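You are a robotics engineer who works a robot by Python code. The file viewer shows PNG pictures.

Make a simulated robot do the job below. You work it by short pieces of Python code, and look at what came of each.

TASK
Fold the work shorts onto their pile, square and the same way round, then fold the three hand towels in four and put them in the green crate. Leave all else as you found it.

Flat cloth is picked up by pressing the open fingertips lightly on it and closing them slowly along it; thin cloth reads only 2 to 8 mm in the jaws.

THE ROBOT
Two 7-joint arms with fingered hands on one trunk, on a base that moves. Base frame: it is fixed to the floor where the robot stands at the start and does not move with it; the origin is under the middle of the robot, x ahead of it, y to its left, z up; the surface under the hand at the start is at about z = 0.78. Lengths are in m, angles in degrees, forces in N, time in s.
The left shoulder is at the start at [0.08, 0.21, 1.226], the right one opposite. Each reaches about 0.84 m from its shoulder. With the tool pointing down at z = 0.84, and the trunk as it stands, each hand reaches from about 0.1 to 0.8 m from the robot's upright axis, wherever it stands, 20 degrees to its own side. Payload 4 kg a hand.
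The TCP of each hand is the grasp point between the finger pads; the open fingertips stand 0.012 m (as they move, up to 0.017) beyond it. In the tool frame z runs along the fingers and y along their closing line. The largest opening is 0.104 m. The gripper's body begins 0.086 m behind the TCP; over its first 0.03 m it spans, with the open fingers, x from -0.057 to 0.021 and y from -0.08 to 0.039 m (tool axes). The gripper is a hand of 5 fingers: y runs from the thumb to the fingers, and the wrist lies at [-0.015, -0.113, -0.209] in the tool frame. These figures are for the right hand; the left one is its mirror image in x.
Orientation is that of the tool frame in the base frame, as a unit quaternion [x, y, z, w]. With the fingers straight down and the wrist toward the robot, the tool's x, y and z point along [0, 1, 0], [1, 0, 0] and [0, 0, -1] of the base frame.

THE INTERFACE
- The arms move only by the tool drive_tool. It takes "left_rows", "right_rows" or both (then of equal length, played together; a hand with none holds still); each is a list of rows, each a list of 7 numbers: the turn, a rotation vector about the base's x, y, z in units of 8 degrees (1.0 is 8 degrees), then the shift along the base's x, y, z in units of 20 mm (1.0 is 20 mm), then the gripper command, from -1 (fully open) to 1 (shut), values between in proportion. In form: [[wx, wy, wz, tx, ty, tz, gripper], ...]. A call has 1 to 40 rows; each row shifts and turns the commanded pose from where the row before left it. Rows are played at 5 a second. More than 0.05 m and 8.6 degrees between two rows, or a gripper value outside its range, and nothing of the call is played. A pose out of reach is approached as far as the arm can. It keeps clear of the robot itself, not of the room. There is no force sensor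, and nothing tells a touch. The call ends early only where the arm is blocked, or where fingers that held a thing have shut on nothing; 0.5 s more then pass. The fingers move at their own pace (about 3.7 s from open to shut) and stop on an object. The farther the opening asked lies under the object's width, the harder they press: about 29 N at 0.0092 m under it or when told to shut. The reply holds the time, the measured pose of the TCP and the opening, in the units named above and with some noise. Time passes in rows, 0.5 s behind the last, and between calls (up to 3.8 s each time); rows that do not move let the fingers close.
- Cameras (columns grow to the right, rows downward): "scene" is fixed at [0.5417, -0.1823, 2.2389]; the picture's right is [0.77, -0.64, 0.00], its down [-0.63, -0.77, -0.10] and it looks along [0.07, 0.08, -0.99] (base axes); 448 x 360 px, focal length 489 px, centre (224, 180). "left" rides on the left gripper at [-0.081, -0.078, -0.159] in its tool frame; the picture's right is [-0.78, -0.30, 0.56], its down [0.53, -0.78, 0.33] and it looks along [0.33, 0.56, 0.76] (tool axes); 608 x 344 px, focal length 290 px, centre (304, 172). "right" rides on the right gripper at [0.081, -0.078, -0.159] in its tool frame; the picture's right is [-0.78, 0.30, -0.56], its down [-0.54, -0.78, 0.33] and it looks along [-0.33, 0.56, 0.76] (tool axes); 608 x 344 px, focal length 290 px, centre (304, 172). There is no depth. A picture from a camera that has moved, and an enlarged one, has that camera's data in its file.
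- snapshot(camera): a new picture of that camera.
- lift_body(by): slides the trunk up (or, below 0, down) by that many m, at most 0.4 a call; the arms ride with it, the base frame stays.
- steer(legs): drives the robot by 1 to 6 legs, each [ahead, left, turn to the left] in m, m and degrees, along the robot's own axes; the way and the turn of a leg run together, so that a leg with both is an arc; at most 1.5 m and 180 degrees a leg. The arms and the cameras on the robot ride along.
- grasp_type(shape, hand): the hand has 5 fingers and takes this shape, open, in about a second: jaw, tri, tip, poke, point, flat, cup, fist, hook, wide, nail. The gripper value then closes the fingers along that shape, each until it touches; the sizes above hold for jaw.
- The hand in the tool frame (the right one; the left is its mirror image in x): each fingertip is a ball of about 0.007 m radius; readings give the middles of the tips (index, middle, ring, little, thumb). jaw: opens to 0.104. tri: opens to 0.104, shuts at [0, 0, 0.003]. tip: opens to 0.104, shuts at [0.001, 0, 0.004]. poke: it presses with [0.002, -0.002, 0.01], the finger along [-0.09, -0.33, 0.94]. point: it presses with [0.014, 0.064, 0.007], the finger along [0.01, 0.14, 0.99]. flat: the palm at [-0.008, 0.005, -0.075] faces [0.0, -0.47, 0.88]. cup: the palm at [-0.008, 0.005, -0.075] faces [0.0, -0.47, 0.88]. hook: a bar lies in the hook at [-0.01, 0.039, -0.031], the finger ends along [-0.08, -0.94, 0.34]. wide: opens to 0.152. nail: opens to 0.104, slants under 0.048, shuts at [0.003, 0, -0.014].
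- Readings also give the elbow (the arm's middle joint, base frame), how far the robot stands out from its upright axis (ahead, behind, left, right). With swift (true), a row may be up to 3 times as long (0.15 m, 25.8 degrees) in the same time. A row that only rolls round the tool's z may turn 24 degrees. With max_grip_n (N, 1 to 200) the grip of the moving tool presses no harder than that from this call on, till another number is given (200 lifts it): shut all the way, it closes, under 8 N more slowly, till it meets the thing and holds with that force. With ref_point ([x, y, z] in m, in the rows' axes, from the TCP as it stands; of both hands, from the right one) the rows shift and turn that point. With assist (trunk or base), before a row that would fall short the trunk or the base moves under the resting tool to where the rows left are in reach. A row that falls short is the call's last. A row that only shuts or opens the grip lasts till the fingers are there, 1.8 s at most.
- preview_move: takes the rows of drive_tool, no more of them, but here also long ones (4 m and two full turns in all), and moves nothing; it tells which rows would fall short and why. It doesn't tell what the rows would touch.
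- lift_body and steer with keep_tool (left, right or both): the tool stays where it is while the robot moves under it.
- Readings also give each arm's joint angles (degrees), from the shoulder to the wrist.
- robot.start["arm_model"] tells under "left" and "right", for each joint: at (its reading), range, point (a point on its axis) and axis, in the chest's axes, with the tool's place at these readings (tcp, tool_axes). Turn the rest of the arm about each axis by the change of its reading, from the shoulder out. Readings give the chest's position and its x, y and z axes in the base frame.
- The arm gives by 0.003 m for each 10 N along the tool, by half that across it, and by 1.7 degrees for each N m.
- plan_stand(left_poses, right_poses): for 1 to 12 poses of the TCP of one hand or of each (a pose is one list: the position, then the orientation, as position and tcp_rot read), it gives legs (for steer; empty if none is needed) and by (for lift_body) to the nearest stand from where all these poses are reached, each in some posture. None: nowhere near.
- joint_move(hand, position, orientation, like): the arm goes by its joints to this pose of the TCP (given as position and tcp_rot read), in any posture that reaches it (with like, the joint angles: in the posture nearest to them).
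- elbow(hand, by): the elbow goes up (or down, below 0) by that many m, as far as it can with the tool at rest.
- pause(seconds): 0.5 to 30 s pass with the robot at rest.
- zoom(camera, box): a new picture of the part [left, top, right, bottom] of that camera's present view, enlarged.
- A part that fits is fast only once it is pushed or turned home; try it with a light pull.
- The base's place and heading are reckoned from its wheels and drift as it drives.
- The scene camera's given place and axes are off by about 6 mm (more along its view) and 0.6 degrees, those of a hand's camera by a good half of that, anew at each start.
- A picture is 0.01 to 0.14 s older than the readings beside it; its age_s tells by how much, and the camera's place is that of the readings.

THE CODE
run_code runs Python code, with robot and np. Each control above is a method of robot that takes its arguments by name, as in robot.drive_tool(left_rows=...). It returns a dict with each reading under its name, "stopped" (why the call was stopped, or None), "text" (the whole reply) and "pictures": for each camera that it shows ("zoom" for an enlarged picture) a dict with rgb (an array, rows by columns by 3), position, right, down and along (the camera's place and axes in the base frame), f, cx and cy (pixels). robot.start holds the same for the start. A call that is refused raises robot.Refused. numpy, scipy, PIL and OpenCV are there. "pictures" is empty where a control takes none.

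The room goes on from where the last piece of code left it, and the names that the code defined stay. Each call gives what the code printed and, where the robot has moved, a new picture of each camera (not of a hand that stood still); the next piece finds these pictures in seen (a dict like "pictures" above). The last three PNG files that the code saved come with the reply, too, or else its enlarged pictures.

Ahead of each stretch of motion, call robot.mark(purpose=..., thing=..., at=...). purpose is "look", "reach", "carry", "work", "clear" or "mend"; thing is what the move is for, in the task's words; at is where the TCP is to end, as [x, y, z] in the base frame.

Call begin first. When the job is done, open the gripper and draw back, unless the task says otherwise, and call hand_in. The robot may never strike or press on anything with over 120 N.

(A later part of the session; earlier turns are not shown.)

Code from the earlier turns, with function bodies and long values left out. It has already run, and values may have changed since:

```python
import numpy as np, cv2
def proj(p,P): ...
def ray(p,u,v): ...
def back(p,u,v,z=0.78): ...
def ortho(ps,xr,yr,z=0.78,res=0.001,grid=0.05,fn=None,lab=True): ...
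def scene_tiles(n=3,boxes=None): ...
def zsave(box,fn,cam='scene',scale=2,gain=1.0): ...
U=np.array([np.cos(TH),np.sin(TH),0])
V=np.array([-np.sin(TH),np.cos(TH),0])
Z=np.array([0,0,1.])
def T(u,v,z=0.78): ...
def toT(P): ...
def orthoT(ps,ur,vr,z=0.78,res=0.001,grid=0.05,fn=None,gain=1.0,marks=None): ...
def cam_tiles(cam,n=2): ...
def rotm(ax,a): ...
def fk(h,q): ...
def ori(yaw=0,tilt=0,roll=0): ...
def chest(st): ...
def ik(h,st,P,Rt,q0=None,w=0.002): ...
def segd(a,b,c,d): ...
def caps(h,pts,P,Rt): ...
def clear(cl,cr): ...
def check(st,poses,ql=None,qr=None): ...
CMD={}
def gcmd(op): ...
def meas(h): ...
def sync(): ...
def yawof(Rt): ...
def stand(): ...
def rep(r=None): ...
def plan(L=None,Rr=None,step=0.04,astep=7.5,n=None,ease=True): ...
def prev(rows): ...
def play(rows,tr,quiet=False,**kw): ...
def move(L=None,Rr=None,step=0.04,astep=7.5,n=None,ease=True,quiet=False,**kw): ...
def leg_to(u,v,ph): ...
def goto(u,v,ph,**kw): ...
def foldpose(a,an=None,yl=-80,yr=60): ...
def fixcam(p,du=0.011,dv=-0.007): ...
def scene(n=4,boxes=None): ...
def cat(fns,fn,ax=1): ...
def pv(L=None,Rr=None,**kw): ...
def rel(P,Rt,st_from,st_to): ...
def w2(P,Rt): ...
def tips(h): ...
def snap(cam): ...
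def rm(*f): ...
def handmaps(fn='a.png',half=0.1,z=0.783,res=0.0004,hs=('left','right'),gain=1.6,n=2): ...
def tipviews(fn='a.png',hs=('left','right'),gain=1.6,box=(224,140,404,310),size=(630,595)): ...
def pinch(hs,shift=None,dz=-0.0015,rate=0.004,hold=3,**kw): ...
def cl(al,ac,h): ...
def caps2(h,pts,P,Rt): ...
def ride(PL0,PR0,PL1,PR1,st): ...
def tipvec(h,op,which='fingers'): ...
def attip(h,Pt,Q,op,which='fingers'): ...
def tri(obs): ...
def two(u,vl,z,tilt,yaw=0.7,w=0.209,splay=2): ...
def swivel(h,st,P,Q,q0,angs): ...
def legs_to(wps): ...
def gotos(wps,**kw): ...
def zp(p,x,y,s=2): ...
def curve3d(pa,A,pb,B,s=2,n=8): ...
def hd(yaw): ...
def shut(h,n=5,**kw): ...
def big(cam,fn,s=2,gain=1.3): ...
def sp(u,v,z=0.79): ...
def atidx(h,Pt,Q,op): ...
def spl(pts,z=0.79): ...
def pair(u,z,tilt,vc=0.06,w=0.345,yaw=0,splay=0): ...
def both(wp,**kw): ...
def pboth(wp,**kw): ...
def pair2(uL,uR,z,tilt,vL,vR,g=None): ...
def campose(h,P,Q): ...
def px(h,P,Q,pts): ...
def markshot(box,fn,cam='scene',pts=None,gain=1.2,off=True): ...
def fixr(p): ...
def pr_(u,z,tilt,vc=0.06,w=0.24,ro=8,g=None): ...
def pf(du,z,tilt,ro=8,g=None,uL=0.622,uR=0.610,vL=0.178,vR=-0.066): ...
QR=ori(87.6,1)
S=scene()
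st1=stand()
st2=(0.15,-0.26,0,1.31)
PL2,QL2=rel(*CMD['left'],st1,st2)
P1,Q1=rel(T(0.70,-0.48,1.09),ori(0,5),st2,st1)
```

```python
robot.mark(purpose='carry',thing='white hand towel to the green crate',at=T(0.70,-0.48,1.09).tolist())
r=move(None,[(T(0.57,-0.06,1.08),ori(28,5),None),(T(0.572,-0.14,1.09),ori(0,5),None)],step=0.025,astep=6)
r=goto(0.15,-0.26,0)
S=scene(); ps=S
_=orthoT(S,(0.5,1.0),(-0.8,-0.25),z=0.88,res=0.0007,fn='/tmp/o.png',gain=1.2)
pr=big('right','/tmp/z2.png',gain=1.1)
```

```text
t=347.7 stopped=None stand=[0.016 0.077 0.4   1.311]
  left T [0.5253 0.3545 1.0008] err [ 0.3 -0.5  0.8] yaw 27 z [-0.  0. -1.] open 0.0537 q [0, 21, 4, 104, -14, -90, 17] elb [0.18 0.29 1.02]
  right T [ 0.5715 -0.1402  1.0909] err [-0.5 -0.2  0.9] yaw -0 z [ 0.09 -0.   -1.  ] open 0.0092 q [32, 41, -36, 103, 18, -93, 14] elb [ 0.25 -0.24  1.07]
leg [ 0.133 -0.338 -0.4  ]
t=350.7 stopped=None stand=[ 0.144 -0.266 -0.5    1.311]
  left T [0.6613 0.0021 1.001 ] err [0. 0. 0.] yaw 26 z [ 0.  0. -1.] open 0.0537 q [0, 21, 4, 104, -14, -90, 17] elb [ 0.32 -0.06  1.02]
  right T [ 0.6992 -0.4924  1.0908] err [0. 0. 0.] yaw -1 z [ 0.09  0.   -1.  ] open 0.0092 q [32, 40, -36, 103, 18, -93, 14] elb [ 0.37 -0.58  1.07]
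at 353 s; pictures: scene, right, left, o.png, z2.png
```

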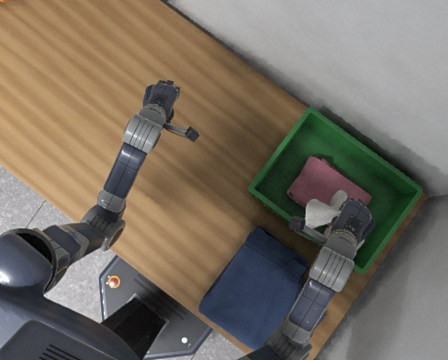

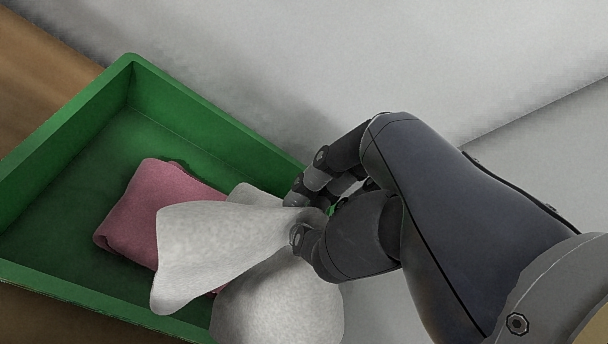

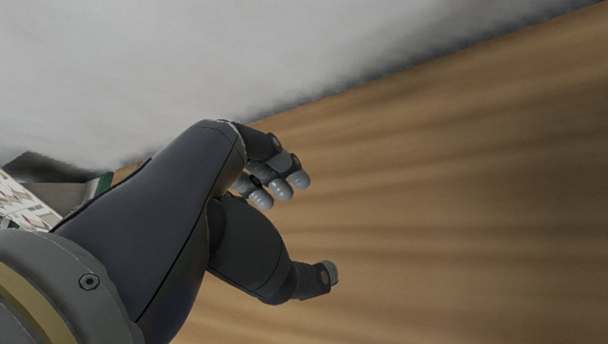

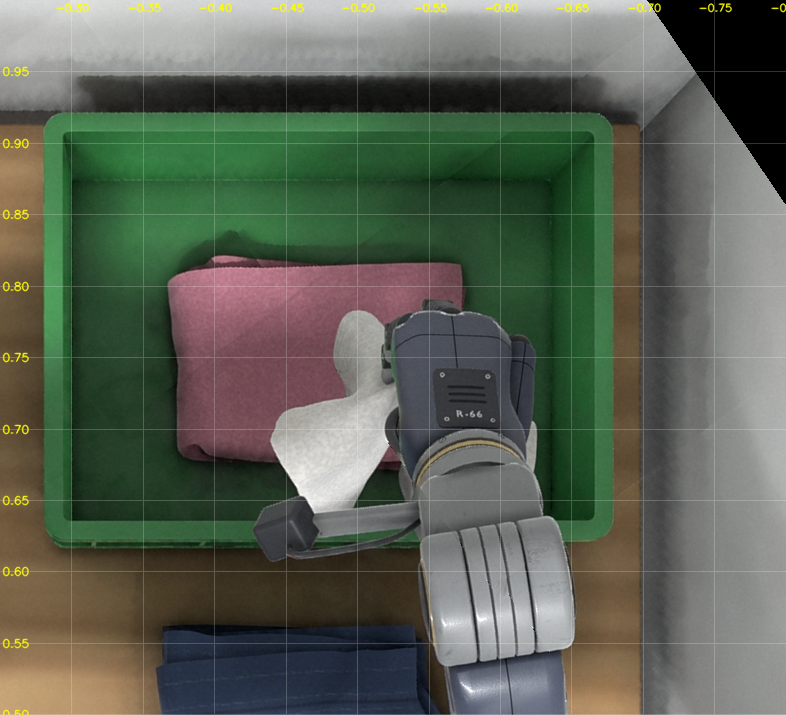

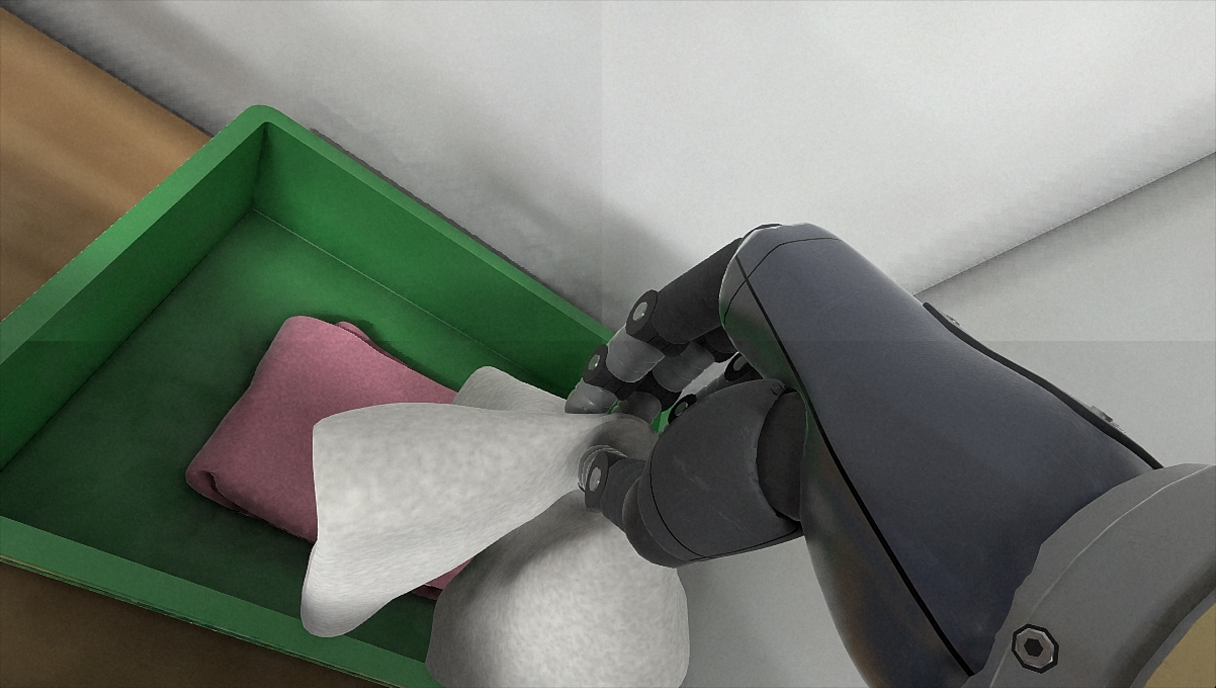

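```python
pz=markshot([290,170,380,260],'/tmp/z.png',gain=1.2)
pr=markshot([130,160,380,344],'/tmp/z2.png',cam='right',gain=1.1)
```

```text
at 354 s; pictures: z.png, z2.png
```

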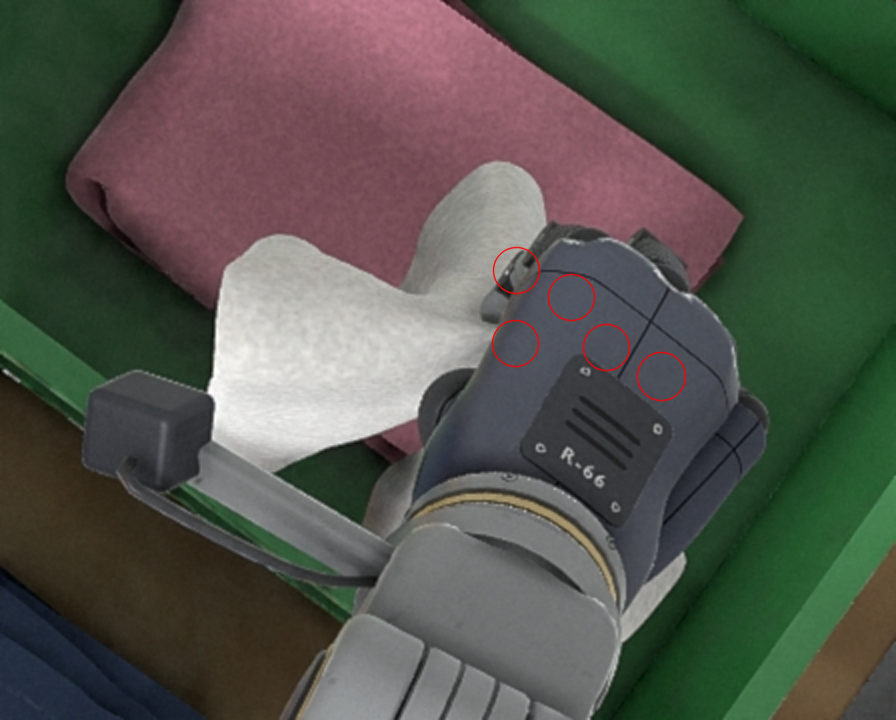

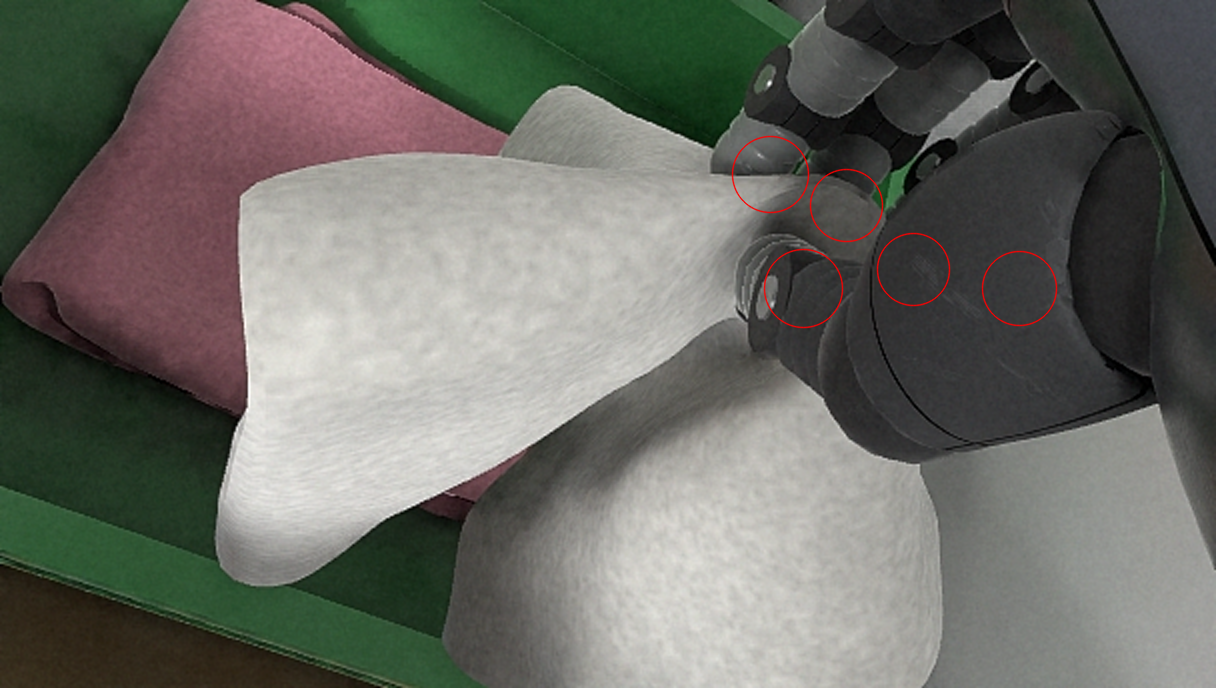

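```python
pf_=fixr(snap('right'))
# far-left inner rim corner of the crate, pink corners
print('rim corner',np.round(toT(back(pf_,266/2,122/2,0.88)),4), 'scene says (0.909,-0.295)')
print('pink near-left',np.round(toT(back(pf_,187/2,478/2,0.80)),4))
pr_=fixr(pr)
for d in (0.0,0.008):
    pz_=fixcam(pz,d,0.0)
    print(d,'ridge end',tri([(pz_,245/2,250/2),(pr_,243/2,192/2)]),'far corner',tri([(pz_,497/2,162/2),(pr_,566/2,86/2)]))
for z in (0.93,0.95,0.97): print(z,np.round(toT(back(pr_,262/2,585/2,z)),3), round(np.linalg.norm(back(pr_,262/2,585/2,z)-CMD['right'][0]),3))
```

```text
rim corner [ 0.9163 -0.2824  0.88  ] scene says (0.909,-0.295)
pink near-left [ 0.706  -0.3741  0.8   ]
0.0 ridge end (array([ 0.66734826, -0.41676213,  1.08560467]), [0.0026, 0.0026]) far corner (array([ 0.749767  , -0.46862347,  1.01854775]), [0.0044, 0.0044])
0.008 ridge end (array([ 0.67679379, -0.41831054,  1.0618917 ]), [0.0039, 0.0039]) far corner (array([ 0.75957874, -0.47172825,  1.00329102]), [0.0039, 0.0039])
0.93 [ 0.641 -0.47   0.93 ] 0.172
0.95 [ 0.639 -0.466  0.95 ] 0.155
0.97 [ 0.637 -0.462  0.97 ] 0.139
at 354 s; pictures: none, as the robot has not moved
```

```python
OFF=[0.0165,0.014]
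QL=ori(0,0,-65)
Lw=[(T(0.665,-0.14,1.02),ori(10,0,-32),gcmd(0.07)),(T(0.675,-0.32,1.04),QL,gcmd(0.085))]
PR_,QR_=CMD['right']
check(stand(),[(a[0],a[1],PR_,QR_) for a in Lw]+[(T(0.68,-0.45,1.01),QL,PR_,QR_)],np.array([0,21,4,104,-14,-90,17.]),np.array([32,40,-36,103,18,-93,14.]))
r=pv(Lw,None)
```

```text
L [ -3.  16.   8. 105.  20. -79.  20.] 0.000 0 elb [ 0.29 -0.06  1.02] | R [ 31.  41. -36. 101.  18. -92.  14.] 0.000 0 elb [ 0.37 -0.58  1.07] clr 0.227
L [-15.  15.   6.  90.  48. -53.  23.] 0.000 0 elb [ 0.28 -0.07  1.02] | R [ 31.  41. -36. 101.  18. -92.  14.] 0.000 0 elb [ 0.37 -0.58  1.07] clr 0.101
L [-31.  23.   2.  74.  36. -34.  35.] 0.000 0 elb [ 0.31 -0.11  1.03] | R [ 31.  41. -36. 101.  18. -92.  14.] 0.000 0 elb [ 0.37 -0.58  1.07] clr 0.013
12 rows: every row is in reach
at 354 s; pictures: scene
```

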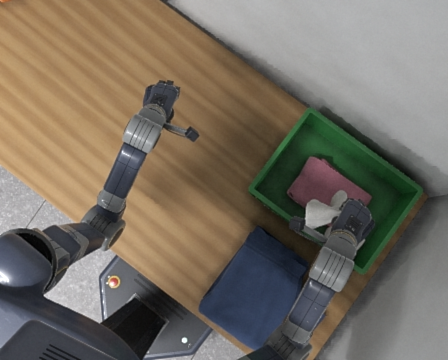

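```python
robot.mark(purpose='reach',thing='white hand towel (take it by its short folded side)',at=T(0.68,-0.44,1.02).tolist())
r=move(Lw,None)
pl=markshot([270,90,608,344],'/tmp/z.png',cam='left',gain=1.5)
pz=markshot([270,150,380,260],'/tmp/z2.png',gain=1.2)
```

```text
t=356.4 stopped=None stand=[ 0.144 -0.266 -0.5    1.311]
  left T [ 0.6745 -0.321   1.04  ] err [-0.5 -1.   0. ] yaw -0 z [-0.   -0.91 -0.42] open 0.0847 q [-15, 14, 5, 91, 48, -52, 24] elb [ 0.28 -0.07  1.01]
  right T [ 0.699  -0.4923  1.0908] err [-0.2  0.   0. ] yaw -1 z [ 0.09  0.   -1.  ] open 0.0092 q [32, 40, -36, 103, 18, -93, 14] elb [ 0.37 -0.58  1.07]
at 356 s; pictures: scene, left, z.png, z2.png
```

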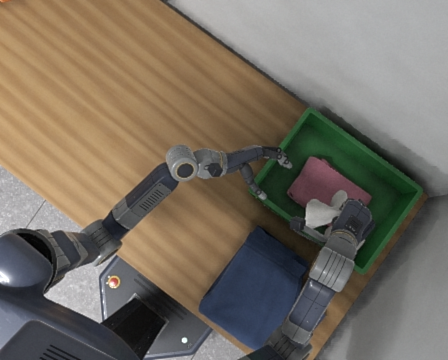

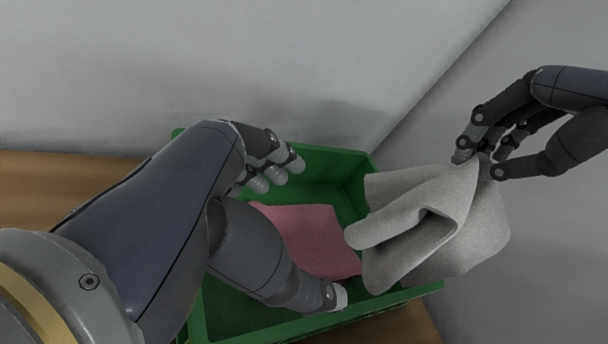

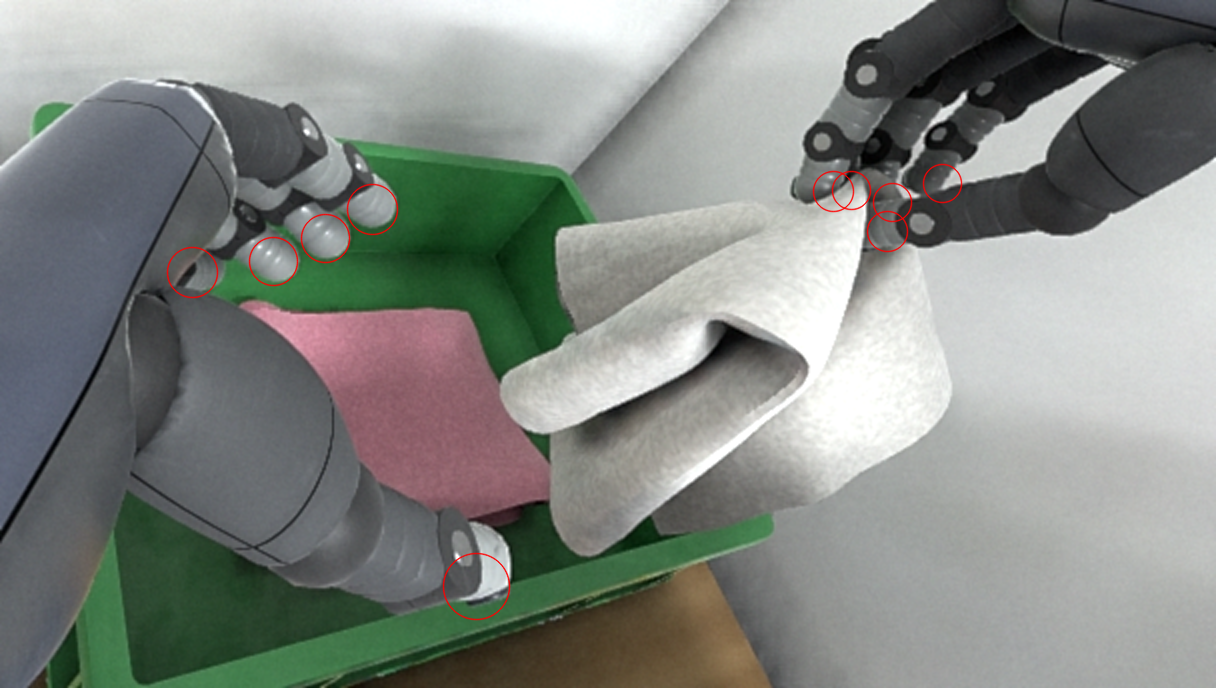

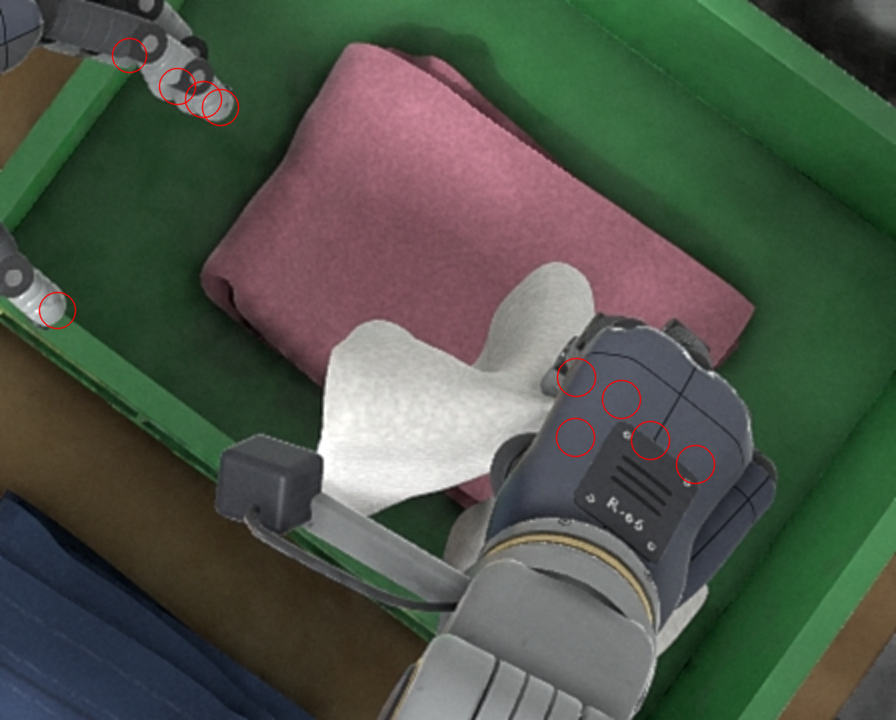

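```python
def epi(pa,x,y,pb,fn=None):
    out=[]
    o=np.array(pa['position']); d=ray(pa,x/2,y/2); d=d/np.linalg.norm(d)
    for s in np.arange(0.2,0.42,0.02):
        X=o+d*s; uv,_=proj(pb,X[None]); out.append((np.round(toT(X),3).tolist(),np.round(uv[0]*2).astype(int).tolist(),np.round(proj(pr_,X[None])[0][0]*2).astype(int).tolist(),round(float(np.linalg.norm(X-CMD['right'][0])),3)))
    return out
for nm,(x,y) in dict(topnear=(808,368),topfar=(718,318),farend=(525,420),nearend=(588,555)).items():
    print(nm)
    for o in epi(pl,x,y,pz): 
        if 0.07<o[3]<0.2: print('  ',o)
```

```text
topnear
   ([0.642, -0.388, 1.094], [244, 366], [-94, 240], 0.119)
   ([0.646, -0.405, 1.085], [287, 387], [83, 294], 0.102)
   ([0.651, -0.423, 1.077], [330, 407], [225, 337], 0.086)
   ([0.655, -0.44, 1.068], [372, 428], [341, 372], 0.072)
   ([0.678, -0.528, 1.025], [574, 525], [704, 482], 0.078)
   ([0.682, -0.545, 1.016], [613, 543], [751, 496], 0.093)
   ([0.687, -0.563, 1.008], [651, 562], [792, 509], 0.11)
topfar
   ([0.659, -0.379, 1.087], [249, 313], [-67, 95], 0.121)
   ([0.666, -0.395, 1.077], [292, 329], [93, 146], 0.104)
   ([0.672, -0.412, 1.068], [335, 344], [221, 188], 0.088)
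   ([0.678, -0.428, 1.059], [377, 359], [327, 222], 0.075)
   ([0.709, -0.511, 1.012], [578, 432], [658, 329], 0.081)
   ([0.716, -0.528, 1.003], [617, 446], [701, 343], 0.096)
   ([0.722, -0.544, 0.994], [655, 460], [739, 355], 0.113)
farend
   ([0.657, -0.348, 1.045], [163, 279], [-320, 109], 0.157)
   ([0.663, -0.362, 1.032], [197, 291], [-174, 155], 0.148)
   ([0.669, -0.375, 1.018], [231, 303], [-56, 191], 0.141)
   ([0.674, -0.389, 1.005], [263, 315], [41, 222], 0.137)
   ([0.68, -0.402, 0.991], [295, 326], [123, 247], 0.135)
   ([0.686, -0.416, 0.978], [327, 337], [192, 268], 0.137)
   ([0.692, -0.43, 0.964], [357, 348], [251, 287], 0.141)
   ([0.698, -0.443, 0.951], [387, 359], [303, 303], 0.148)
   ([0.704, -0.457, 0.937], [417, 369], [348, 317], 0.158)
   ([0.71, -0.47, 0.924], [446, 380], [388, 329], 0.169)
   ([0.716, -0.484, 0.911], [474, 390], [424, 341], 0.181)
nearend
   ([0.625, -0.354, 1.041], [125, 358], [-486, 350], 0.165)
   ([0.627, -0.368, 1.027], [155, 377], [-320, 395], 0.157)
   ([0.63, -0.383, 1.013], [185, 395], [-187, 432], 0.151)
   ([0.633, -0.397, 0.999], [214, 413], [-78, 462], 0.148)
   ([0.636, -0.411, 0.985], [243, 431], [13, 487], 0.148)
   ([0.639, -0.425, 0.972], [271, 449], [90, 508], 0.15)
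   ([0.641, -0.439, 0.958], [299, 466], [156, 526], 0.155)
   ([0.644, -0.453, 0.944], [326, 483], [214, 542], 0.162)
   ([0.647, -0.467, 0.93], [352, 499], [264, 556], 0.171)
   ([0.65, -0.481, 0.916], [378, 515], [309, 569], 0.182)
   ([0.652, -0.496, 0.902], [403, 531], [349, 579], 0.194)
at 356 s; pictures: none, as the robot has not moved
```

```python
def frame(y,z):
    y=np.array(y,float); y/=np.linalg.norm(y); z=np.array(z,float); z-=y*(z@y); z/=np.linalg.norm(z)
    Y=y[0]*U+y[1]*V+y[2]*Z; Zt=z[0]*U+z[1]*V+z[2]*Z
    return np.c_[np.cross(Y,Zt),Y,Zt]
Pg=T(0.6765,-0.453,1.027)
ql=np.array([-15,14,5,91,48,-52,24.]); qr=np.array([32,40,-36,103,18,-93,14.])
for y,z in [((0.86,0.33,0.39),(0.42,-0.9,-0.12)),((0.88,0.22,0.42),(0.3,-0.9,-0.25)),((0.92,0.15,0.36),(0.25,-0.9,-0.3))]:
    Qg=frame(y,z); print(np.round([toT(Qg[:,i]) for i in range(3)],2).tolist())
    check(stand(),[(Pg-Qg[:,2]*0.06,Qg,PR_,QR_),(Pg,Qg,PR_,QR_)],ql,qr)
```

```text
[[0.31, 0.27, -0.91], [0.86, 0.33, 0.39], [0.4, -0.91, -0.13]]
L [-23.   6. -15.  79.  27.  14.  42.] 0.000 0 elb [ 0.24 -0.06  1.01] | R [ 31.  41. -36. 101.  18. -92.  14.] 0.000 0 elb [ 0.37 -0.58  1.07] clr 0.039
L [-34.  16.  -9.  66.  38.  19.  32.] 0.000 0 elb [ 0.28 -0.09  1.02] | R [ 31.  41. -36. 101.  18. -92.  14.] 0.000 0 elb [ 0.37 -0.58  1.07] clr -0.002
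[[0.33, 0.35, -0.88], [0.88, 0.22, 0.42], [0.34, -0.91, -0.24]]
L [  5.   9. -43.  83.  30.   4.  38.] 0.000 0 elb [ 0.26 -0.04  1.01] | R [ 31.  41. -36. 101.  18. -92.  14.] 0.000 0 elb [ 0.37 -0.58  1.07] clr 0.035
L [-20.  17. -24.  70.  47.  10.  21.] 0.000 0 elb [ 0.29 -0.07  1.02] | R [ 31.  41. -36. 101.  18. -92.  14.] 0.000 0 elb [ 0.37 -0.58  1.07] clr -0.002
[[0.28, 0.37, -0.88], [0.92, 0.15, 0.36], [0.27, -0.92, -0.3]]
L [-23.   9.  -7.  85.  59. -11.   4.] 0.000 0 elb [ 0.25 -0.06  1.01] | R [ 31.  41. -36. 101.  18. -92.  14.] 0.000 0 elb [ 0.37 -0.58  1.07] clr 0.032
L [-27.  17. -11.  73.  61.  -2.   5.] 0.000 0 elb [ 0.29 -0.09  1.02] | R [ 31.  41. -36. 101.  18. -92.  14.] 0.000 0 elb [ 0.37 -0.58  1.07] clr -0.002
at 356 s; pictures: none, as the robot has not moved
```

```python
for yw,Pn in [(-35,T(0.73,-0.475,1.09)),(-42,T(0.73,-0.475,1.09))]:
    M=rotm(Z,np.radians(yw)); Qn=M@QR_
    Qg=M@frame((0.88,0.26,0.38),(0.36,-0.9,-0.22)); Pg2=Pn+M@(Pg-PR_); print(np.round(toT(Pg2),3),np.round([toT(Qg[:,i]) for i in range(3)],2).tolist())
    check(stand(),[(Pg2-Qg[:,2]*0.08,Qg,Pn,Qn),(Pg2,Qg,Pn,Qn)],ql,qr)
```

```text
[ 0.734 -0.43   1.026] [[0.43, 0.11, -0.9], [0.88, -0.29, 0.38], [-0.22, -0.95, -0.22]]
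L [-15.  43.  22.  35.  83. -69. -41.] 0.000 0 elb [ 0.41 -0.11  1.08] | R [  15.   48.  -38.   89.   -6. -103.   51.] 0.000 0 elb [ 0.42 -0.55  1.1 ] clr 0.052
L [-24.  44.  24.  31.  86. -61. -47.] 0.000 0 elb [ 0.4  -0.14  1.08] | R [  15.   48.  -38.   89.   -6. -103.   51.] 0.000 0 elb [ 0.42 -0.55  1.1 ] clr -0.002
[ 0.739 -0.431  1.026] [[0.44, 0.06, -0.9], [0.83, -0.4, 0.38], [-0.34, -0.92, -0.22]]
L [ -8.  59.  28.   6.  75. -74. -53.] 0.000 0 elb [ 0.47 -0.1   1.14] | R [  13.   50.  -38.   86.   -8. -107.   57.] 0.000 0 elb [ 0.43 -0.54  1.11] clr 0.052
L [-17.  56.  30.   9.  77. -68. -55.] 0.000 0 elb [ 0.45 -0.14  1.13] | R [  13.   50.  -38.   86.   -8. -107.   57.] 0.000 0 elb [ 0.43 -0.54  1.11] clr -0.002
at 356 s; pictures: none, as the robot has not moved
```

```python
yw=-22; Pn=T(0.712,-0.485,1.09)
M=rotm(Z,np.radians(yw)); Qn=M@QR_
Qg=M@frame((0.88,0.26,0.38),(0.36,-0.9,-0.22)); Pg2=Pn+M@(Pg-PR_); print(np.round(toT(Pg2),3),np.round([toT(Qg[:,i]) for i in range(3)],2).tolist())
check(stand(),[(Pg2-Qg[:,2]*0.08,Qg,Pn,Qn),(Pg2,Qg,Pn,Qn)],ql,qr)
Lw=[(Pg2-Qg[:,2]*0.075,Qg,None)]; Rw=[(Pn,Qn,None)]
r=pv(Lw,Rw,astep=3.5); assert 'every row' in r['text']
r=move(Lw,Rw,astep=3.5)
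```

```text
[ 0.706 -0.44   1.026] [[0.39, 0.2, -0.9], [0.92, -0.09, 0.38], [-0.0, -0.98, -0.22]]
L [-24.  22.  17.  66.  90. -48. -32.] 0.000 0 elb [ 0.31 -0.1   1.03] | R [ 22.  44. -37.  97.   1. -99.  38.] 0.000 0 elb [ 0.4  -0.56  1.08] clr 0.052
L [-33.  28.  18.  56.  97. -39. -42.] 0.000 0 elb [ 0.32 -0.13  1.04] | R [ 22.  44. -37.  97.   1. -99.  38.] 0.000 0 elb [ 0.4  -0.56  1.08] clr -0.002
10 rows: every row is in reach
t=358.7 stopped=None stand=[ 0.144 -0.266 -0.5    1.311]
  left T [ 0.7058 -0.367   1.0424] err [-0.1 -0.1 -0.4] yaw -5 z [-0.   -0.98 -0.22] open 0.0847 q [-18, 21, 7, 67, 94, -44, -33] elb [ 0.31 -0.09  1.02]
  right T [ 0.7118 -0.485   1.0902] err [-0.2  0.   0.2] yaw -23 z [ 0.08 -0.03 -1.  ] open 0.0092 q [22, 43, -37, 99, 1, -100, 37] elb [ 0.4  -0.56  1.08]
at 359 s; pictures: scene, right, left
```

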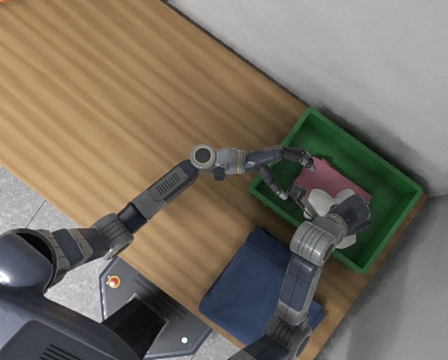

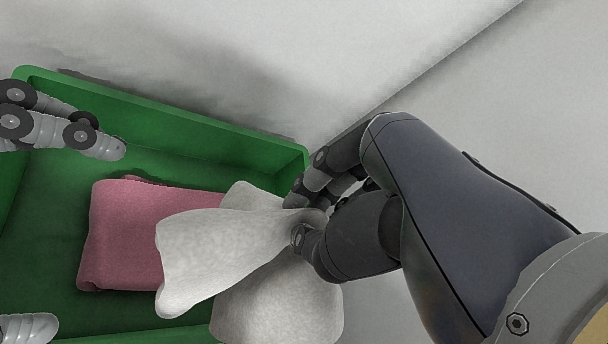

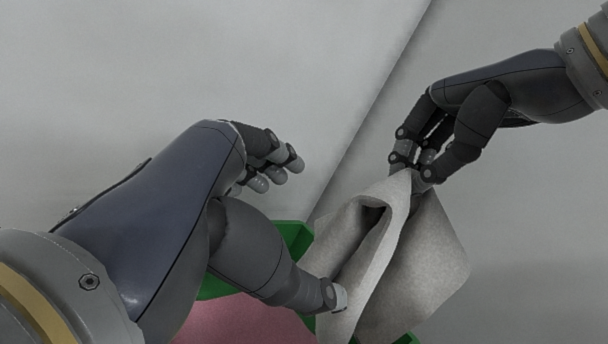

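```python
pl=markshot([250,70,608,344],'/tmp/z.png',cam='left',gain=1.5)
pz=markshot([280,150,390,260],'/tmp/z2.png',gain=1.2)
pr=markshot([0,90,380,344],'/tmp/z3.png',cam='right',gain=1.1); pr_=fixr(pr)
```

```text
at 360 s; pictures: z.png, z2.png, z3.png
```

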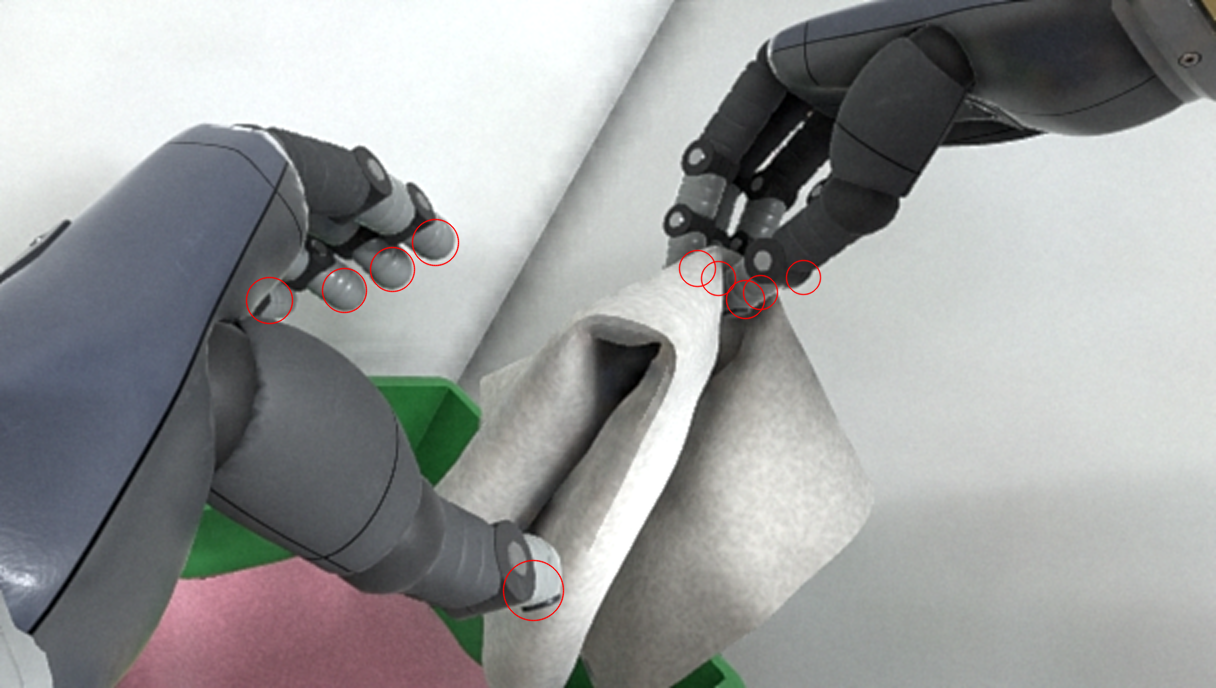

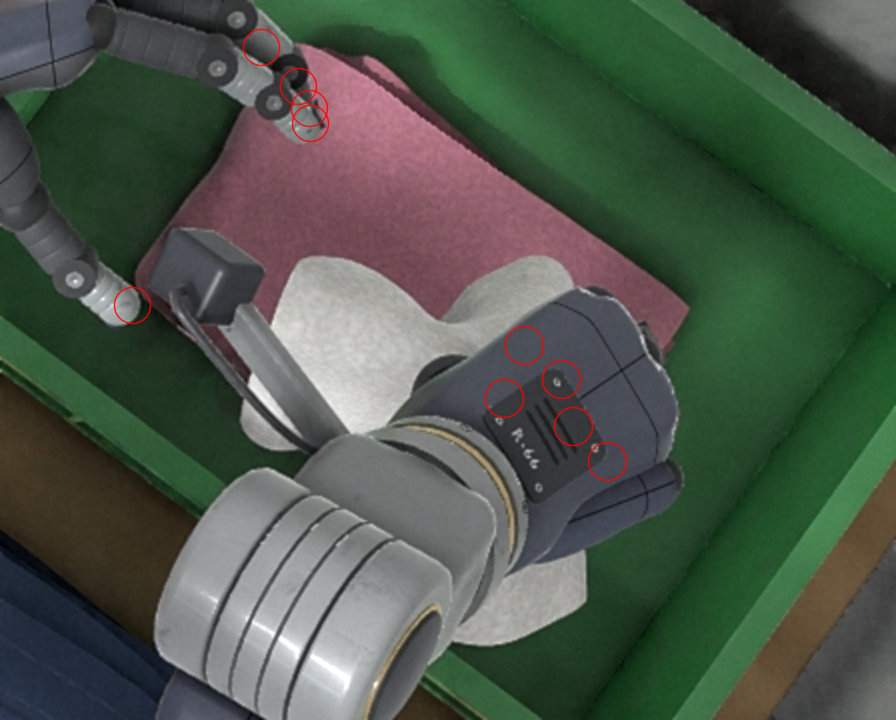

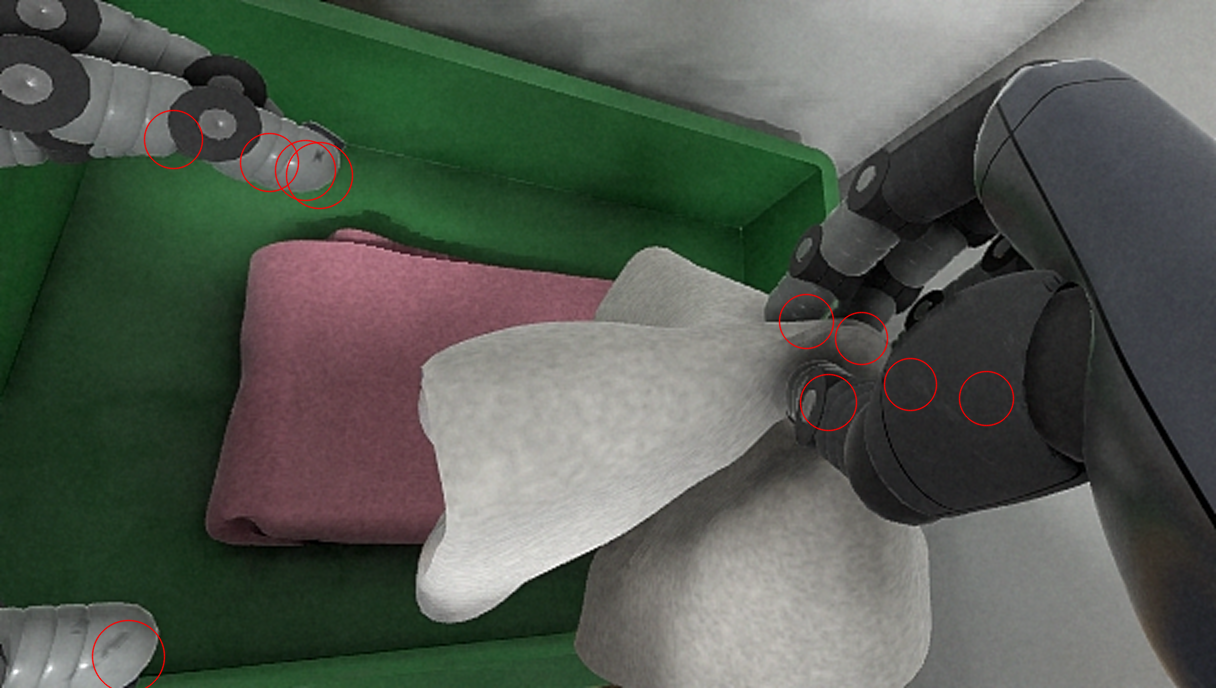

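```python
print('top far',tri([(pl,583/2,322/2),(pr_,422/2,370/2)]))
print('top near',tri([(pl,674/2,350/2),(pr_,445/2,490/2)]))
print('near end',tri([(pz,262/2,445/2),(pr_,455/2,620/2)]))
print('near limb'); e=curve3d(pl,[(674,350),(668,385),(630,470),(590,550),(540,640),(520,685)],pr_,[(445,490),(443,520),(422,555),(418,595),(440,618)],n=6)
for nm,(x,y) in dict(farmid=(545,440),farlow=(490,510)).items():
    o=np.array(pl['position']); d=ray(pl,x/2,y/2); d/=np.linalg.norm(d)
    print(nm,[(np.round(toT(o+d*s),3).tolist(),np.round(proj(pr_,(o+d*s)[None])[0][0]*2).astype(int).tolist(),np.round(proj(pz,(o+d*s)[None])[0][0]*2).astype(int).tolist()) for s in (0.25,0.265,0.28)])
print(np.round(tips('left'),3))
```

```text
top far (array([ 0.70737496, -0.40428209,  1.06672144]), [0.0001, 0.0001])
top near (array([ 0.68248243, -0.41018763,  1.07513308]), [0.0002, 0.0002])
near end (array([ 0.66250173, -0.44969296,  0.915438  ]), [0.0026, 0.0026])
near limb
[ 0.682 -0.41   1.075] 0.0
[ 0.678 -0.414  1.055] 0.0
[ 0.675 -0.416  1.032] 0.0
[ 0.674 -0.421  1.007] 0.0
[ 0.674 -0.426  0.979] 0.0
[ 0.672 -0.432  0.949] 0.0001
farmid [([0.709, -0.427, 1.021], [477, 420], [337, 299]), ([0.715, -0.439, 1.015], [520, 405], [369, 306]), ([0.722, -0.451, 1.009], [558, 392], [402, 313])]
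farlow [([0.706, -0.414, 0.995], [402, 450], [293, 292]), ([0.712, -0.425, 0.988], [444, 435], [322, 298]), ([0.718, -0.437, 0.98], [480, 423], [352, 305])]
[[ 0.748 -0.376  1.065]
 [ 0.756 -0.374  1.05 ]
 [ 0.763 -0.366  1.036]
 [ 0.769 -0.347  1.026]
 [ 0.66  -0.366  1.021]]
at 360 s; pictures: none, as the robot has not moved
```

```python
Pg=T(0.693,-0.447,1.014)
robot.mark(purpose='reach',thing='white hand towel (take it by its short folded side)',at=Pg.tolist())
r=move([(T(0.695,-0.405,1.024),Qg,gcmd(0.082)),(Pg,Qg,gcmd(0.07))],None,step=0.018,quiet=True,max_grip_n=18)
r=move([(Pg,Qg,gcmd(0.02))],None,n=10,ease=False,quiet=True)
r=shut('left',1,max_grip_n=18)
pl=markshot([200,70,560,344],'/tmp/z.png',cam='left',gain=1.5)
pr=markshot([0,90,380,344],'/tmp/z3.png',cam='right',gain=1.1)
```

```text
t=366.4 stopped=None stand=[ 0.144 -0.266 -0.5    1.311]
  left T [ 0.6935 -0.4473  1.0136] err [ 0.5 -0.3 -0.4] yaw -5 z [ 0.   -0.98 -0.22] open 0.015 q [-30, 24, 8, 57, 106, -35, -46] elb [ 0.32 -0.11  1.03]
  right T [ 0.7118 -0.4846  1.0899] err [-0.2  0.4 -0.1] yaw -23 z [ 0.08 -0.03 -1.  ] open 0.0092 q [22, 43, -37, 99, 1, -100, 37] elb [ 0.4  -0.56  1.08]
at 367 s; pictures: scene, left, z.png, z3.png
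```

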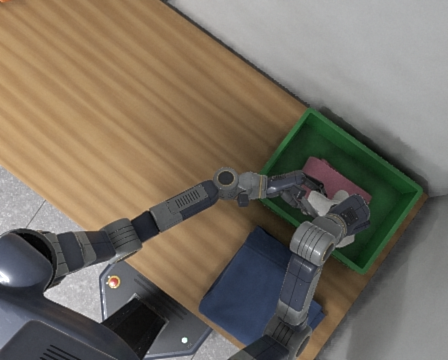

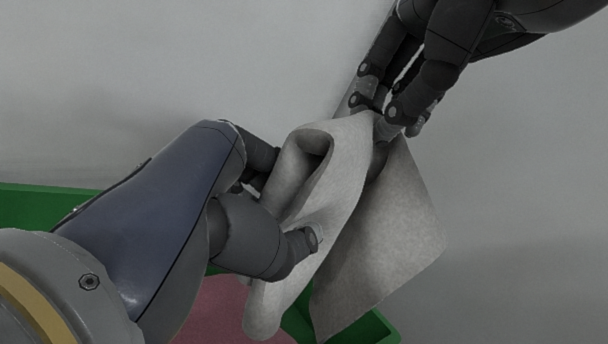

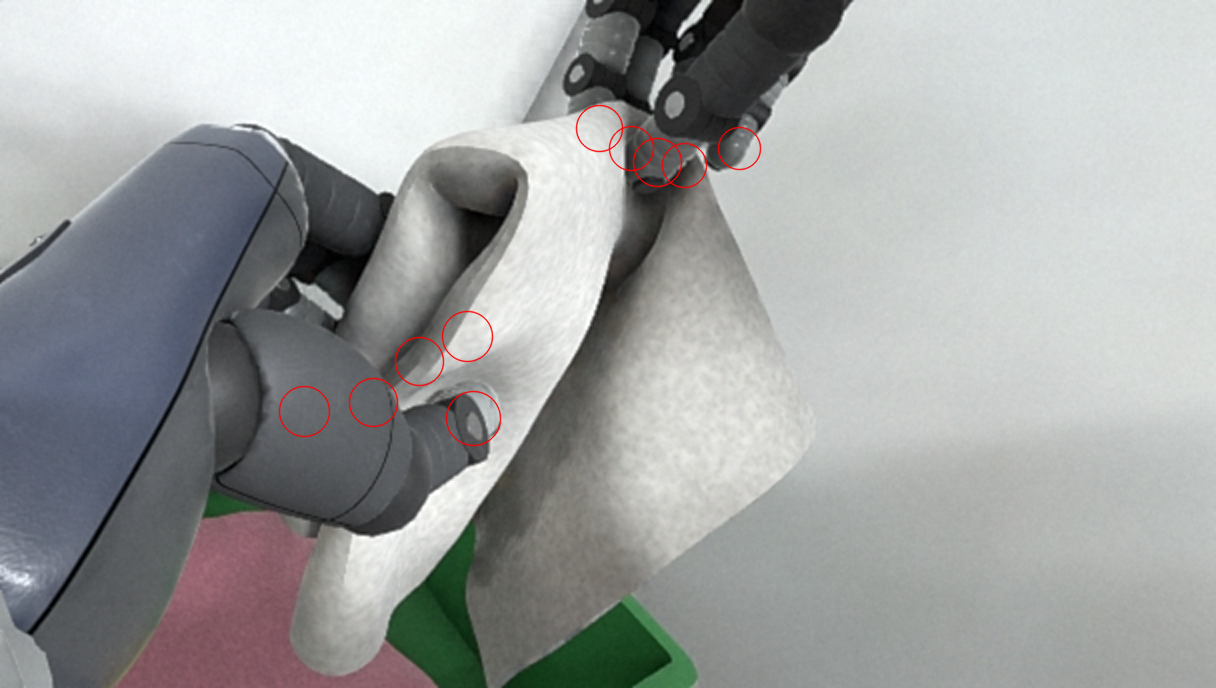

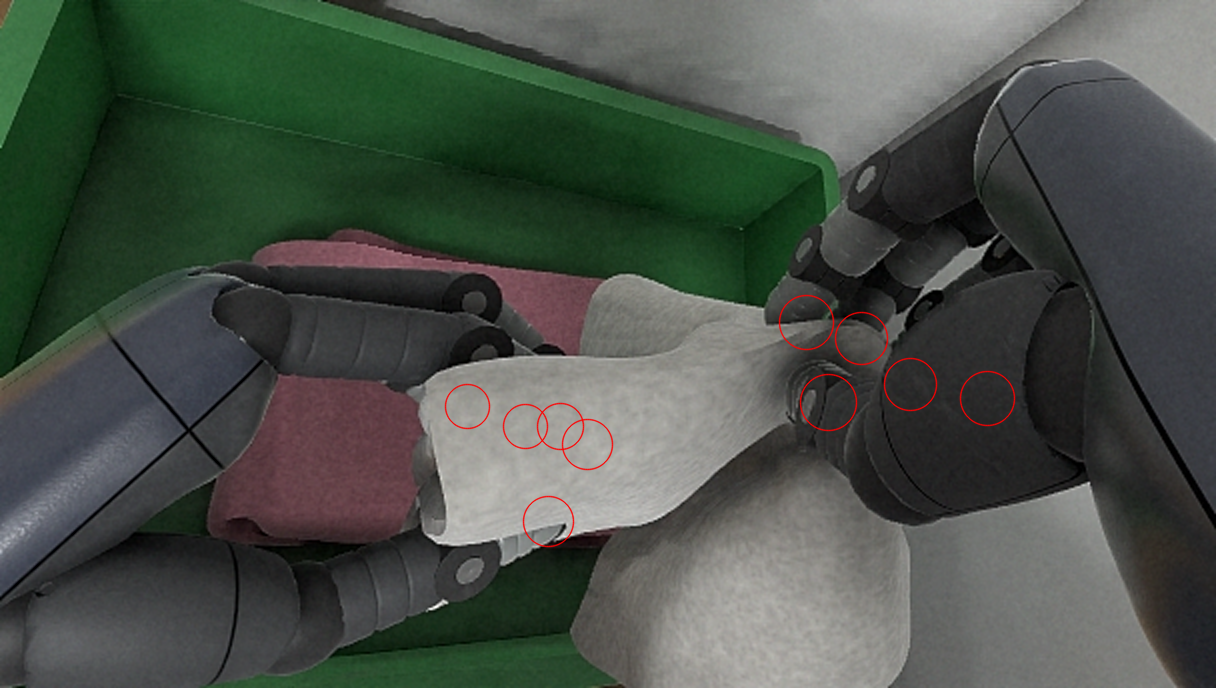

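```python
PL0,QL0=CMD['left']; PR0,QR0=CMD['right']
Lw=[(T(0.70,-0.43,1.07),ori(-12,14,-50),None),(T(0.71,-0.43,1.10),ori(-35,8,-20),None),(T(0.715,-0.44,1.11),ori(-68,8,10),None)]
Rw=[(T(0.69,-0.54,1.15),ori(-18,5),gcmd(0.04)),(T(0.59,-0.53,1.11),ori(-8,3),gcmd(0.04)),(T(0.505,-0.495,1.06),ori(0,0),gcmd(0.04))]
check(stand(),[(a[0],a[1],b[0],b[1]) for a,b in zip(Lw,Rw)],np.array([-30,24,8,57,106,-35,-46.]),np.array([22,43,-37,99,1,-100,37.]))
r=pv(Lw,Rw,step=0.025,astep=6)
```

```text
L [-43.  31.  21.  82.  15. -50.  30.] 0.000 0 elb [ 0.32 -0.16  1.04] | R [  29.   50.  -31.  102.   11. -105.   25.] 0.000 0 elb [ 0.4  -0.59  1.1 ] clr 0.056
L [-33.  52.   9.  68.  14. -76.   1.] 0.000 0 elb [ 0.41 -0.18  1.11] | R [  39.   33.  -32.  123.   16. -110.   14.] 0.000 0 elb [ 0.33 -0.58  1.05] clr 0.057
L [-30.  58.  -2.  62.  20. -77. -37.] 0.000 0 elb [ 0.43 -0.18  1.14] | R [  43.    9.  -34.  138.   10. -108.   -1.] 0.000 0 elb [ 0.24 -0.51  1.01] clr 0.107
22 rows: every row is in reach
at 367 s; pictures: scene
```

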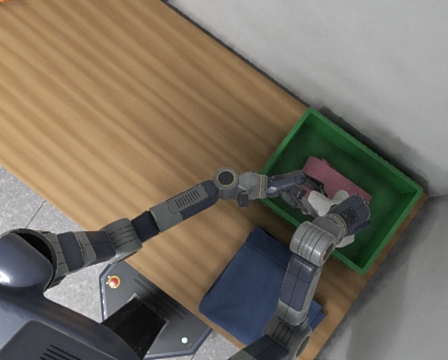

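```python
robot.mark(purpose='carry',thing='white hand towel (hand over to the left hand)',at=Lw[-1][0].tolist())
r=move([(PL0+Z*0.02,QL0,None)],[(PR0+Z*0.02,QR0,gcmd(0.04))],n=5,ease=False,quiet=True)
r=move(Lw,Rw,step=0.025,astep=6)
pz=markshot([270,140,380,260],'/tmp/z2.png',gain=1.2)
pl=big('left','/tmp/z.png',gain=1.5)
pr=big('right','/tmp/z3.png',gain=1.2)
```

```text
t=373.9 stopped=None stand=[ 0.144 -0.266 -0.5    1.311]
  left T [ 0.7152 -0.4401  1.1086] err [ 0.2 -0.1 -1.4] yaw -69 z [ 0.21 -0.07 -0.98] open 0.0105 q [-22, 59, -19, 63, 31, -75, -29] elb [ 0.46 -0.14  1.14]
  right T [ 0.5048 -0.4946  1.0601] err [-0.2  0.4  0.1] yaw 0 z [ 0.  0. -1.] open 0.0391 q [46, 8, -36, 139, 11, -108, -2] elb [ 0.23 -0.5   1.01]
at 374 s; pictures: scene, right, left, z2.png, z.png, z3.png
```

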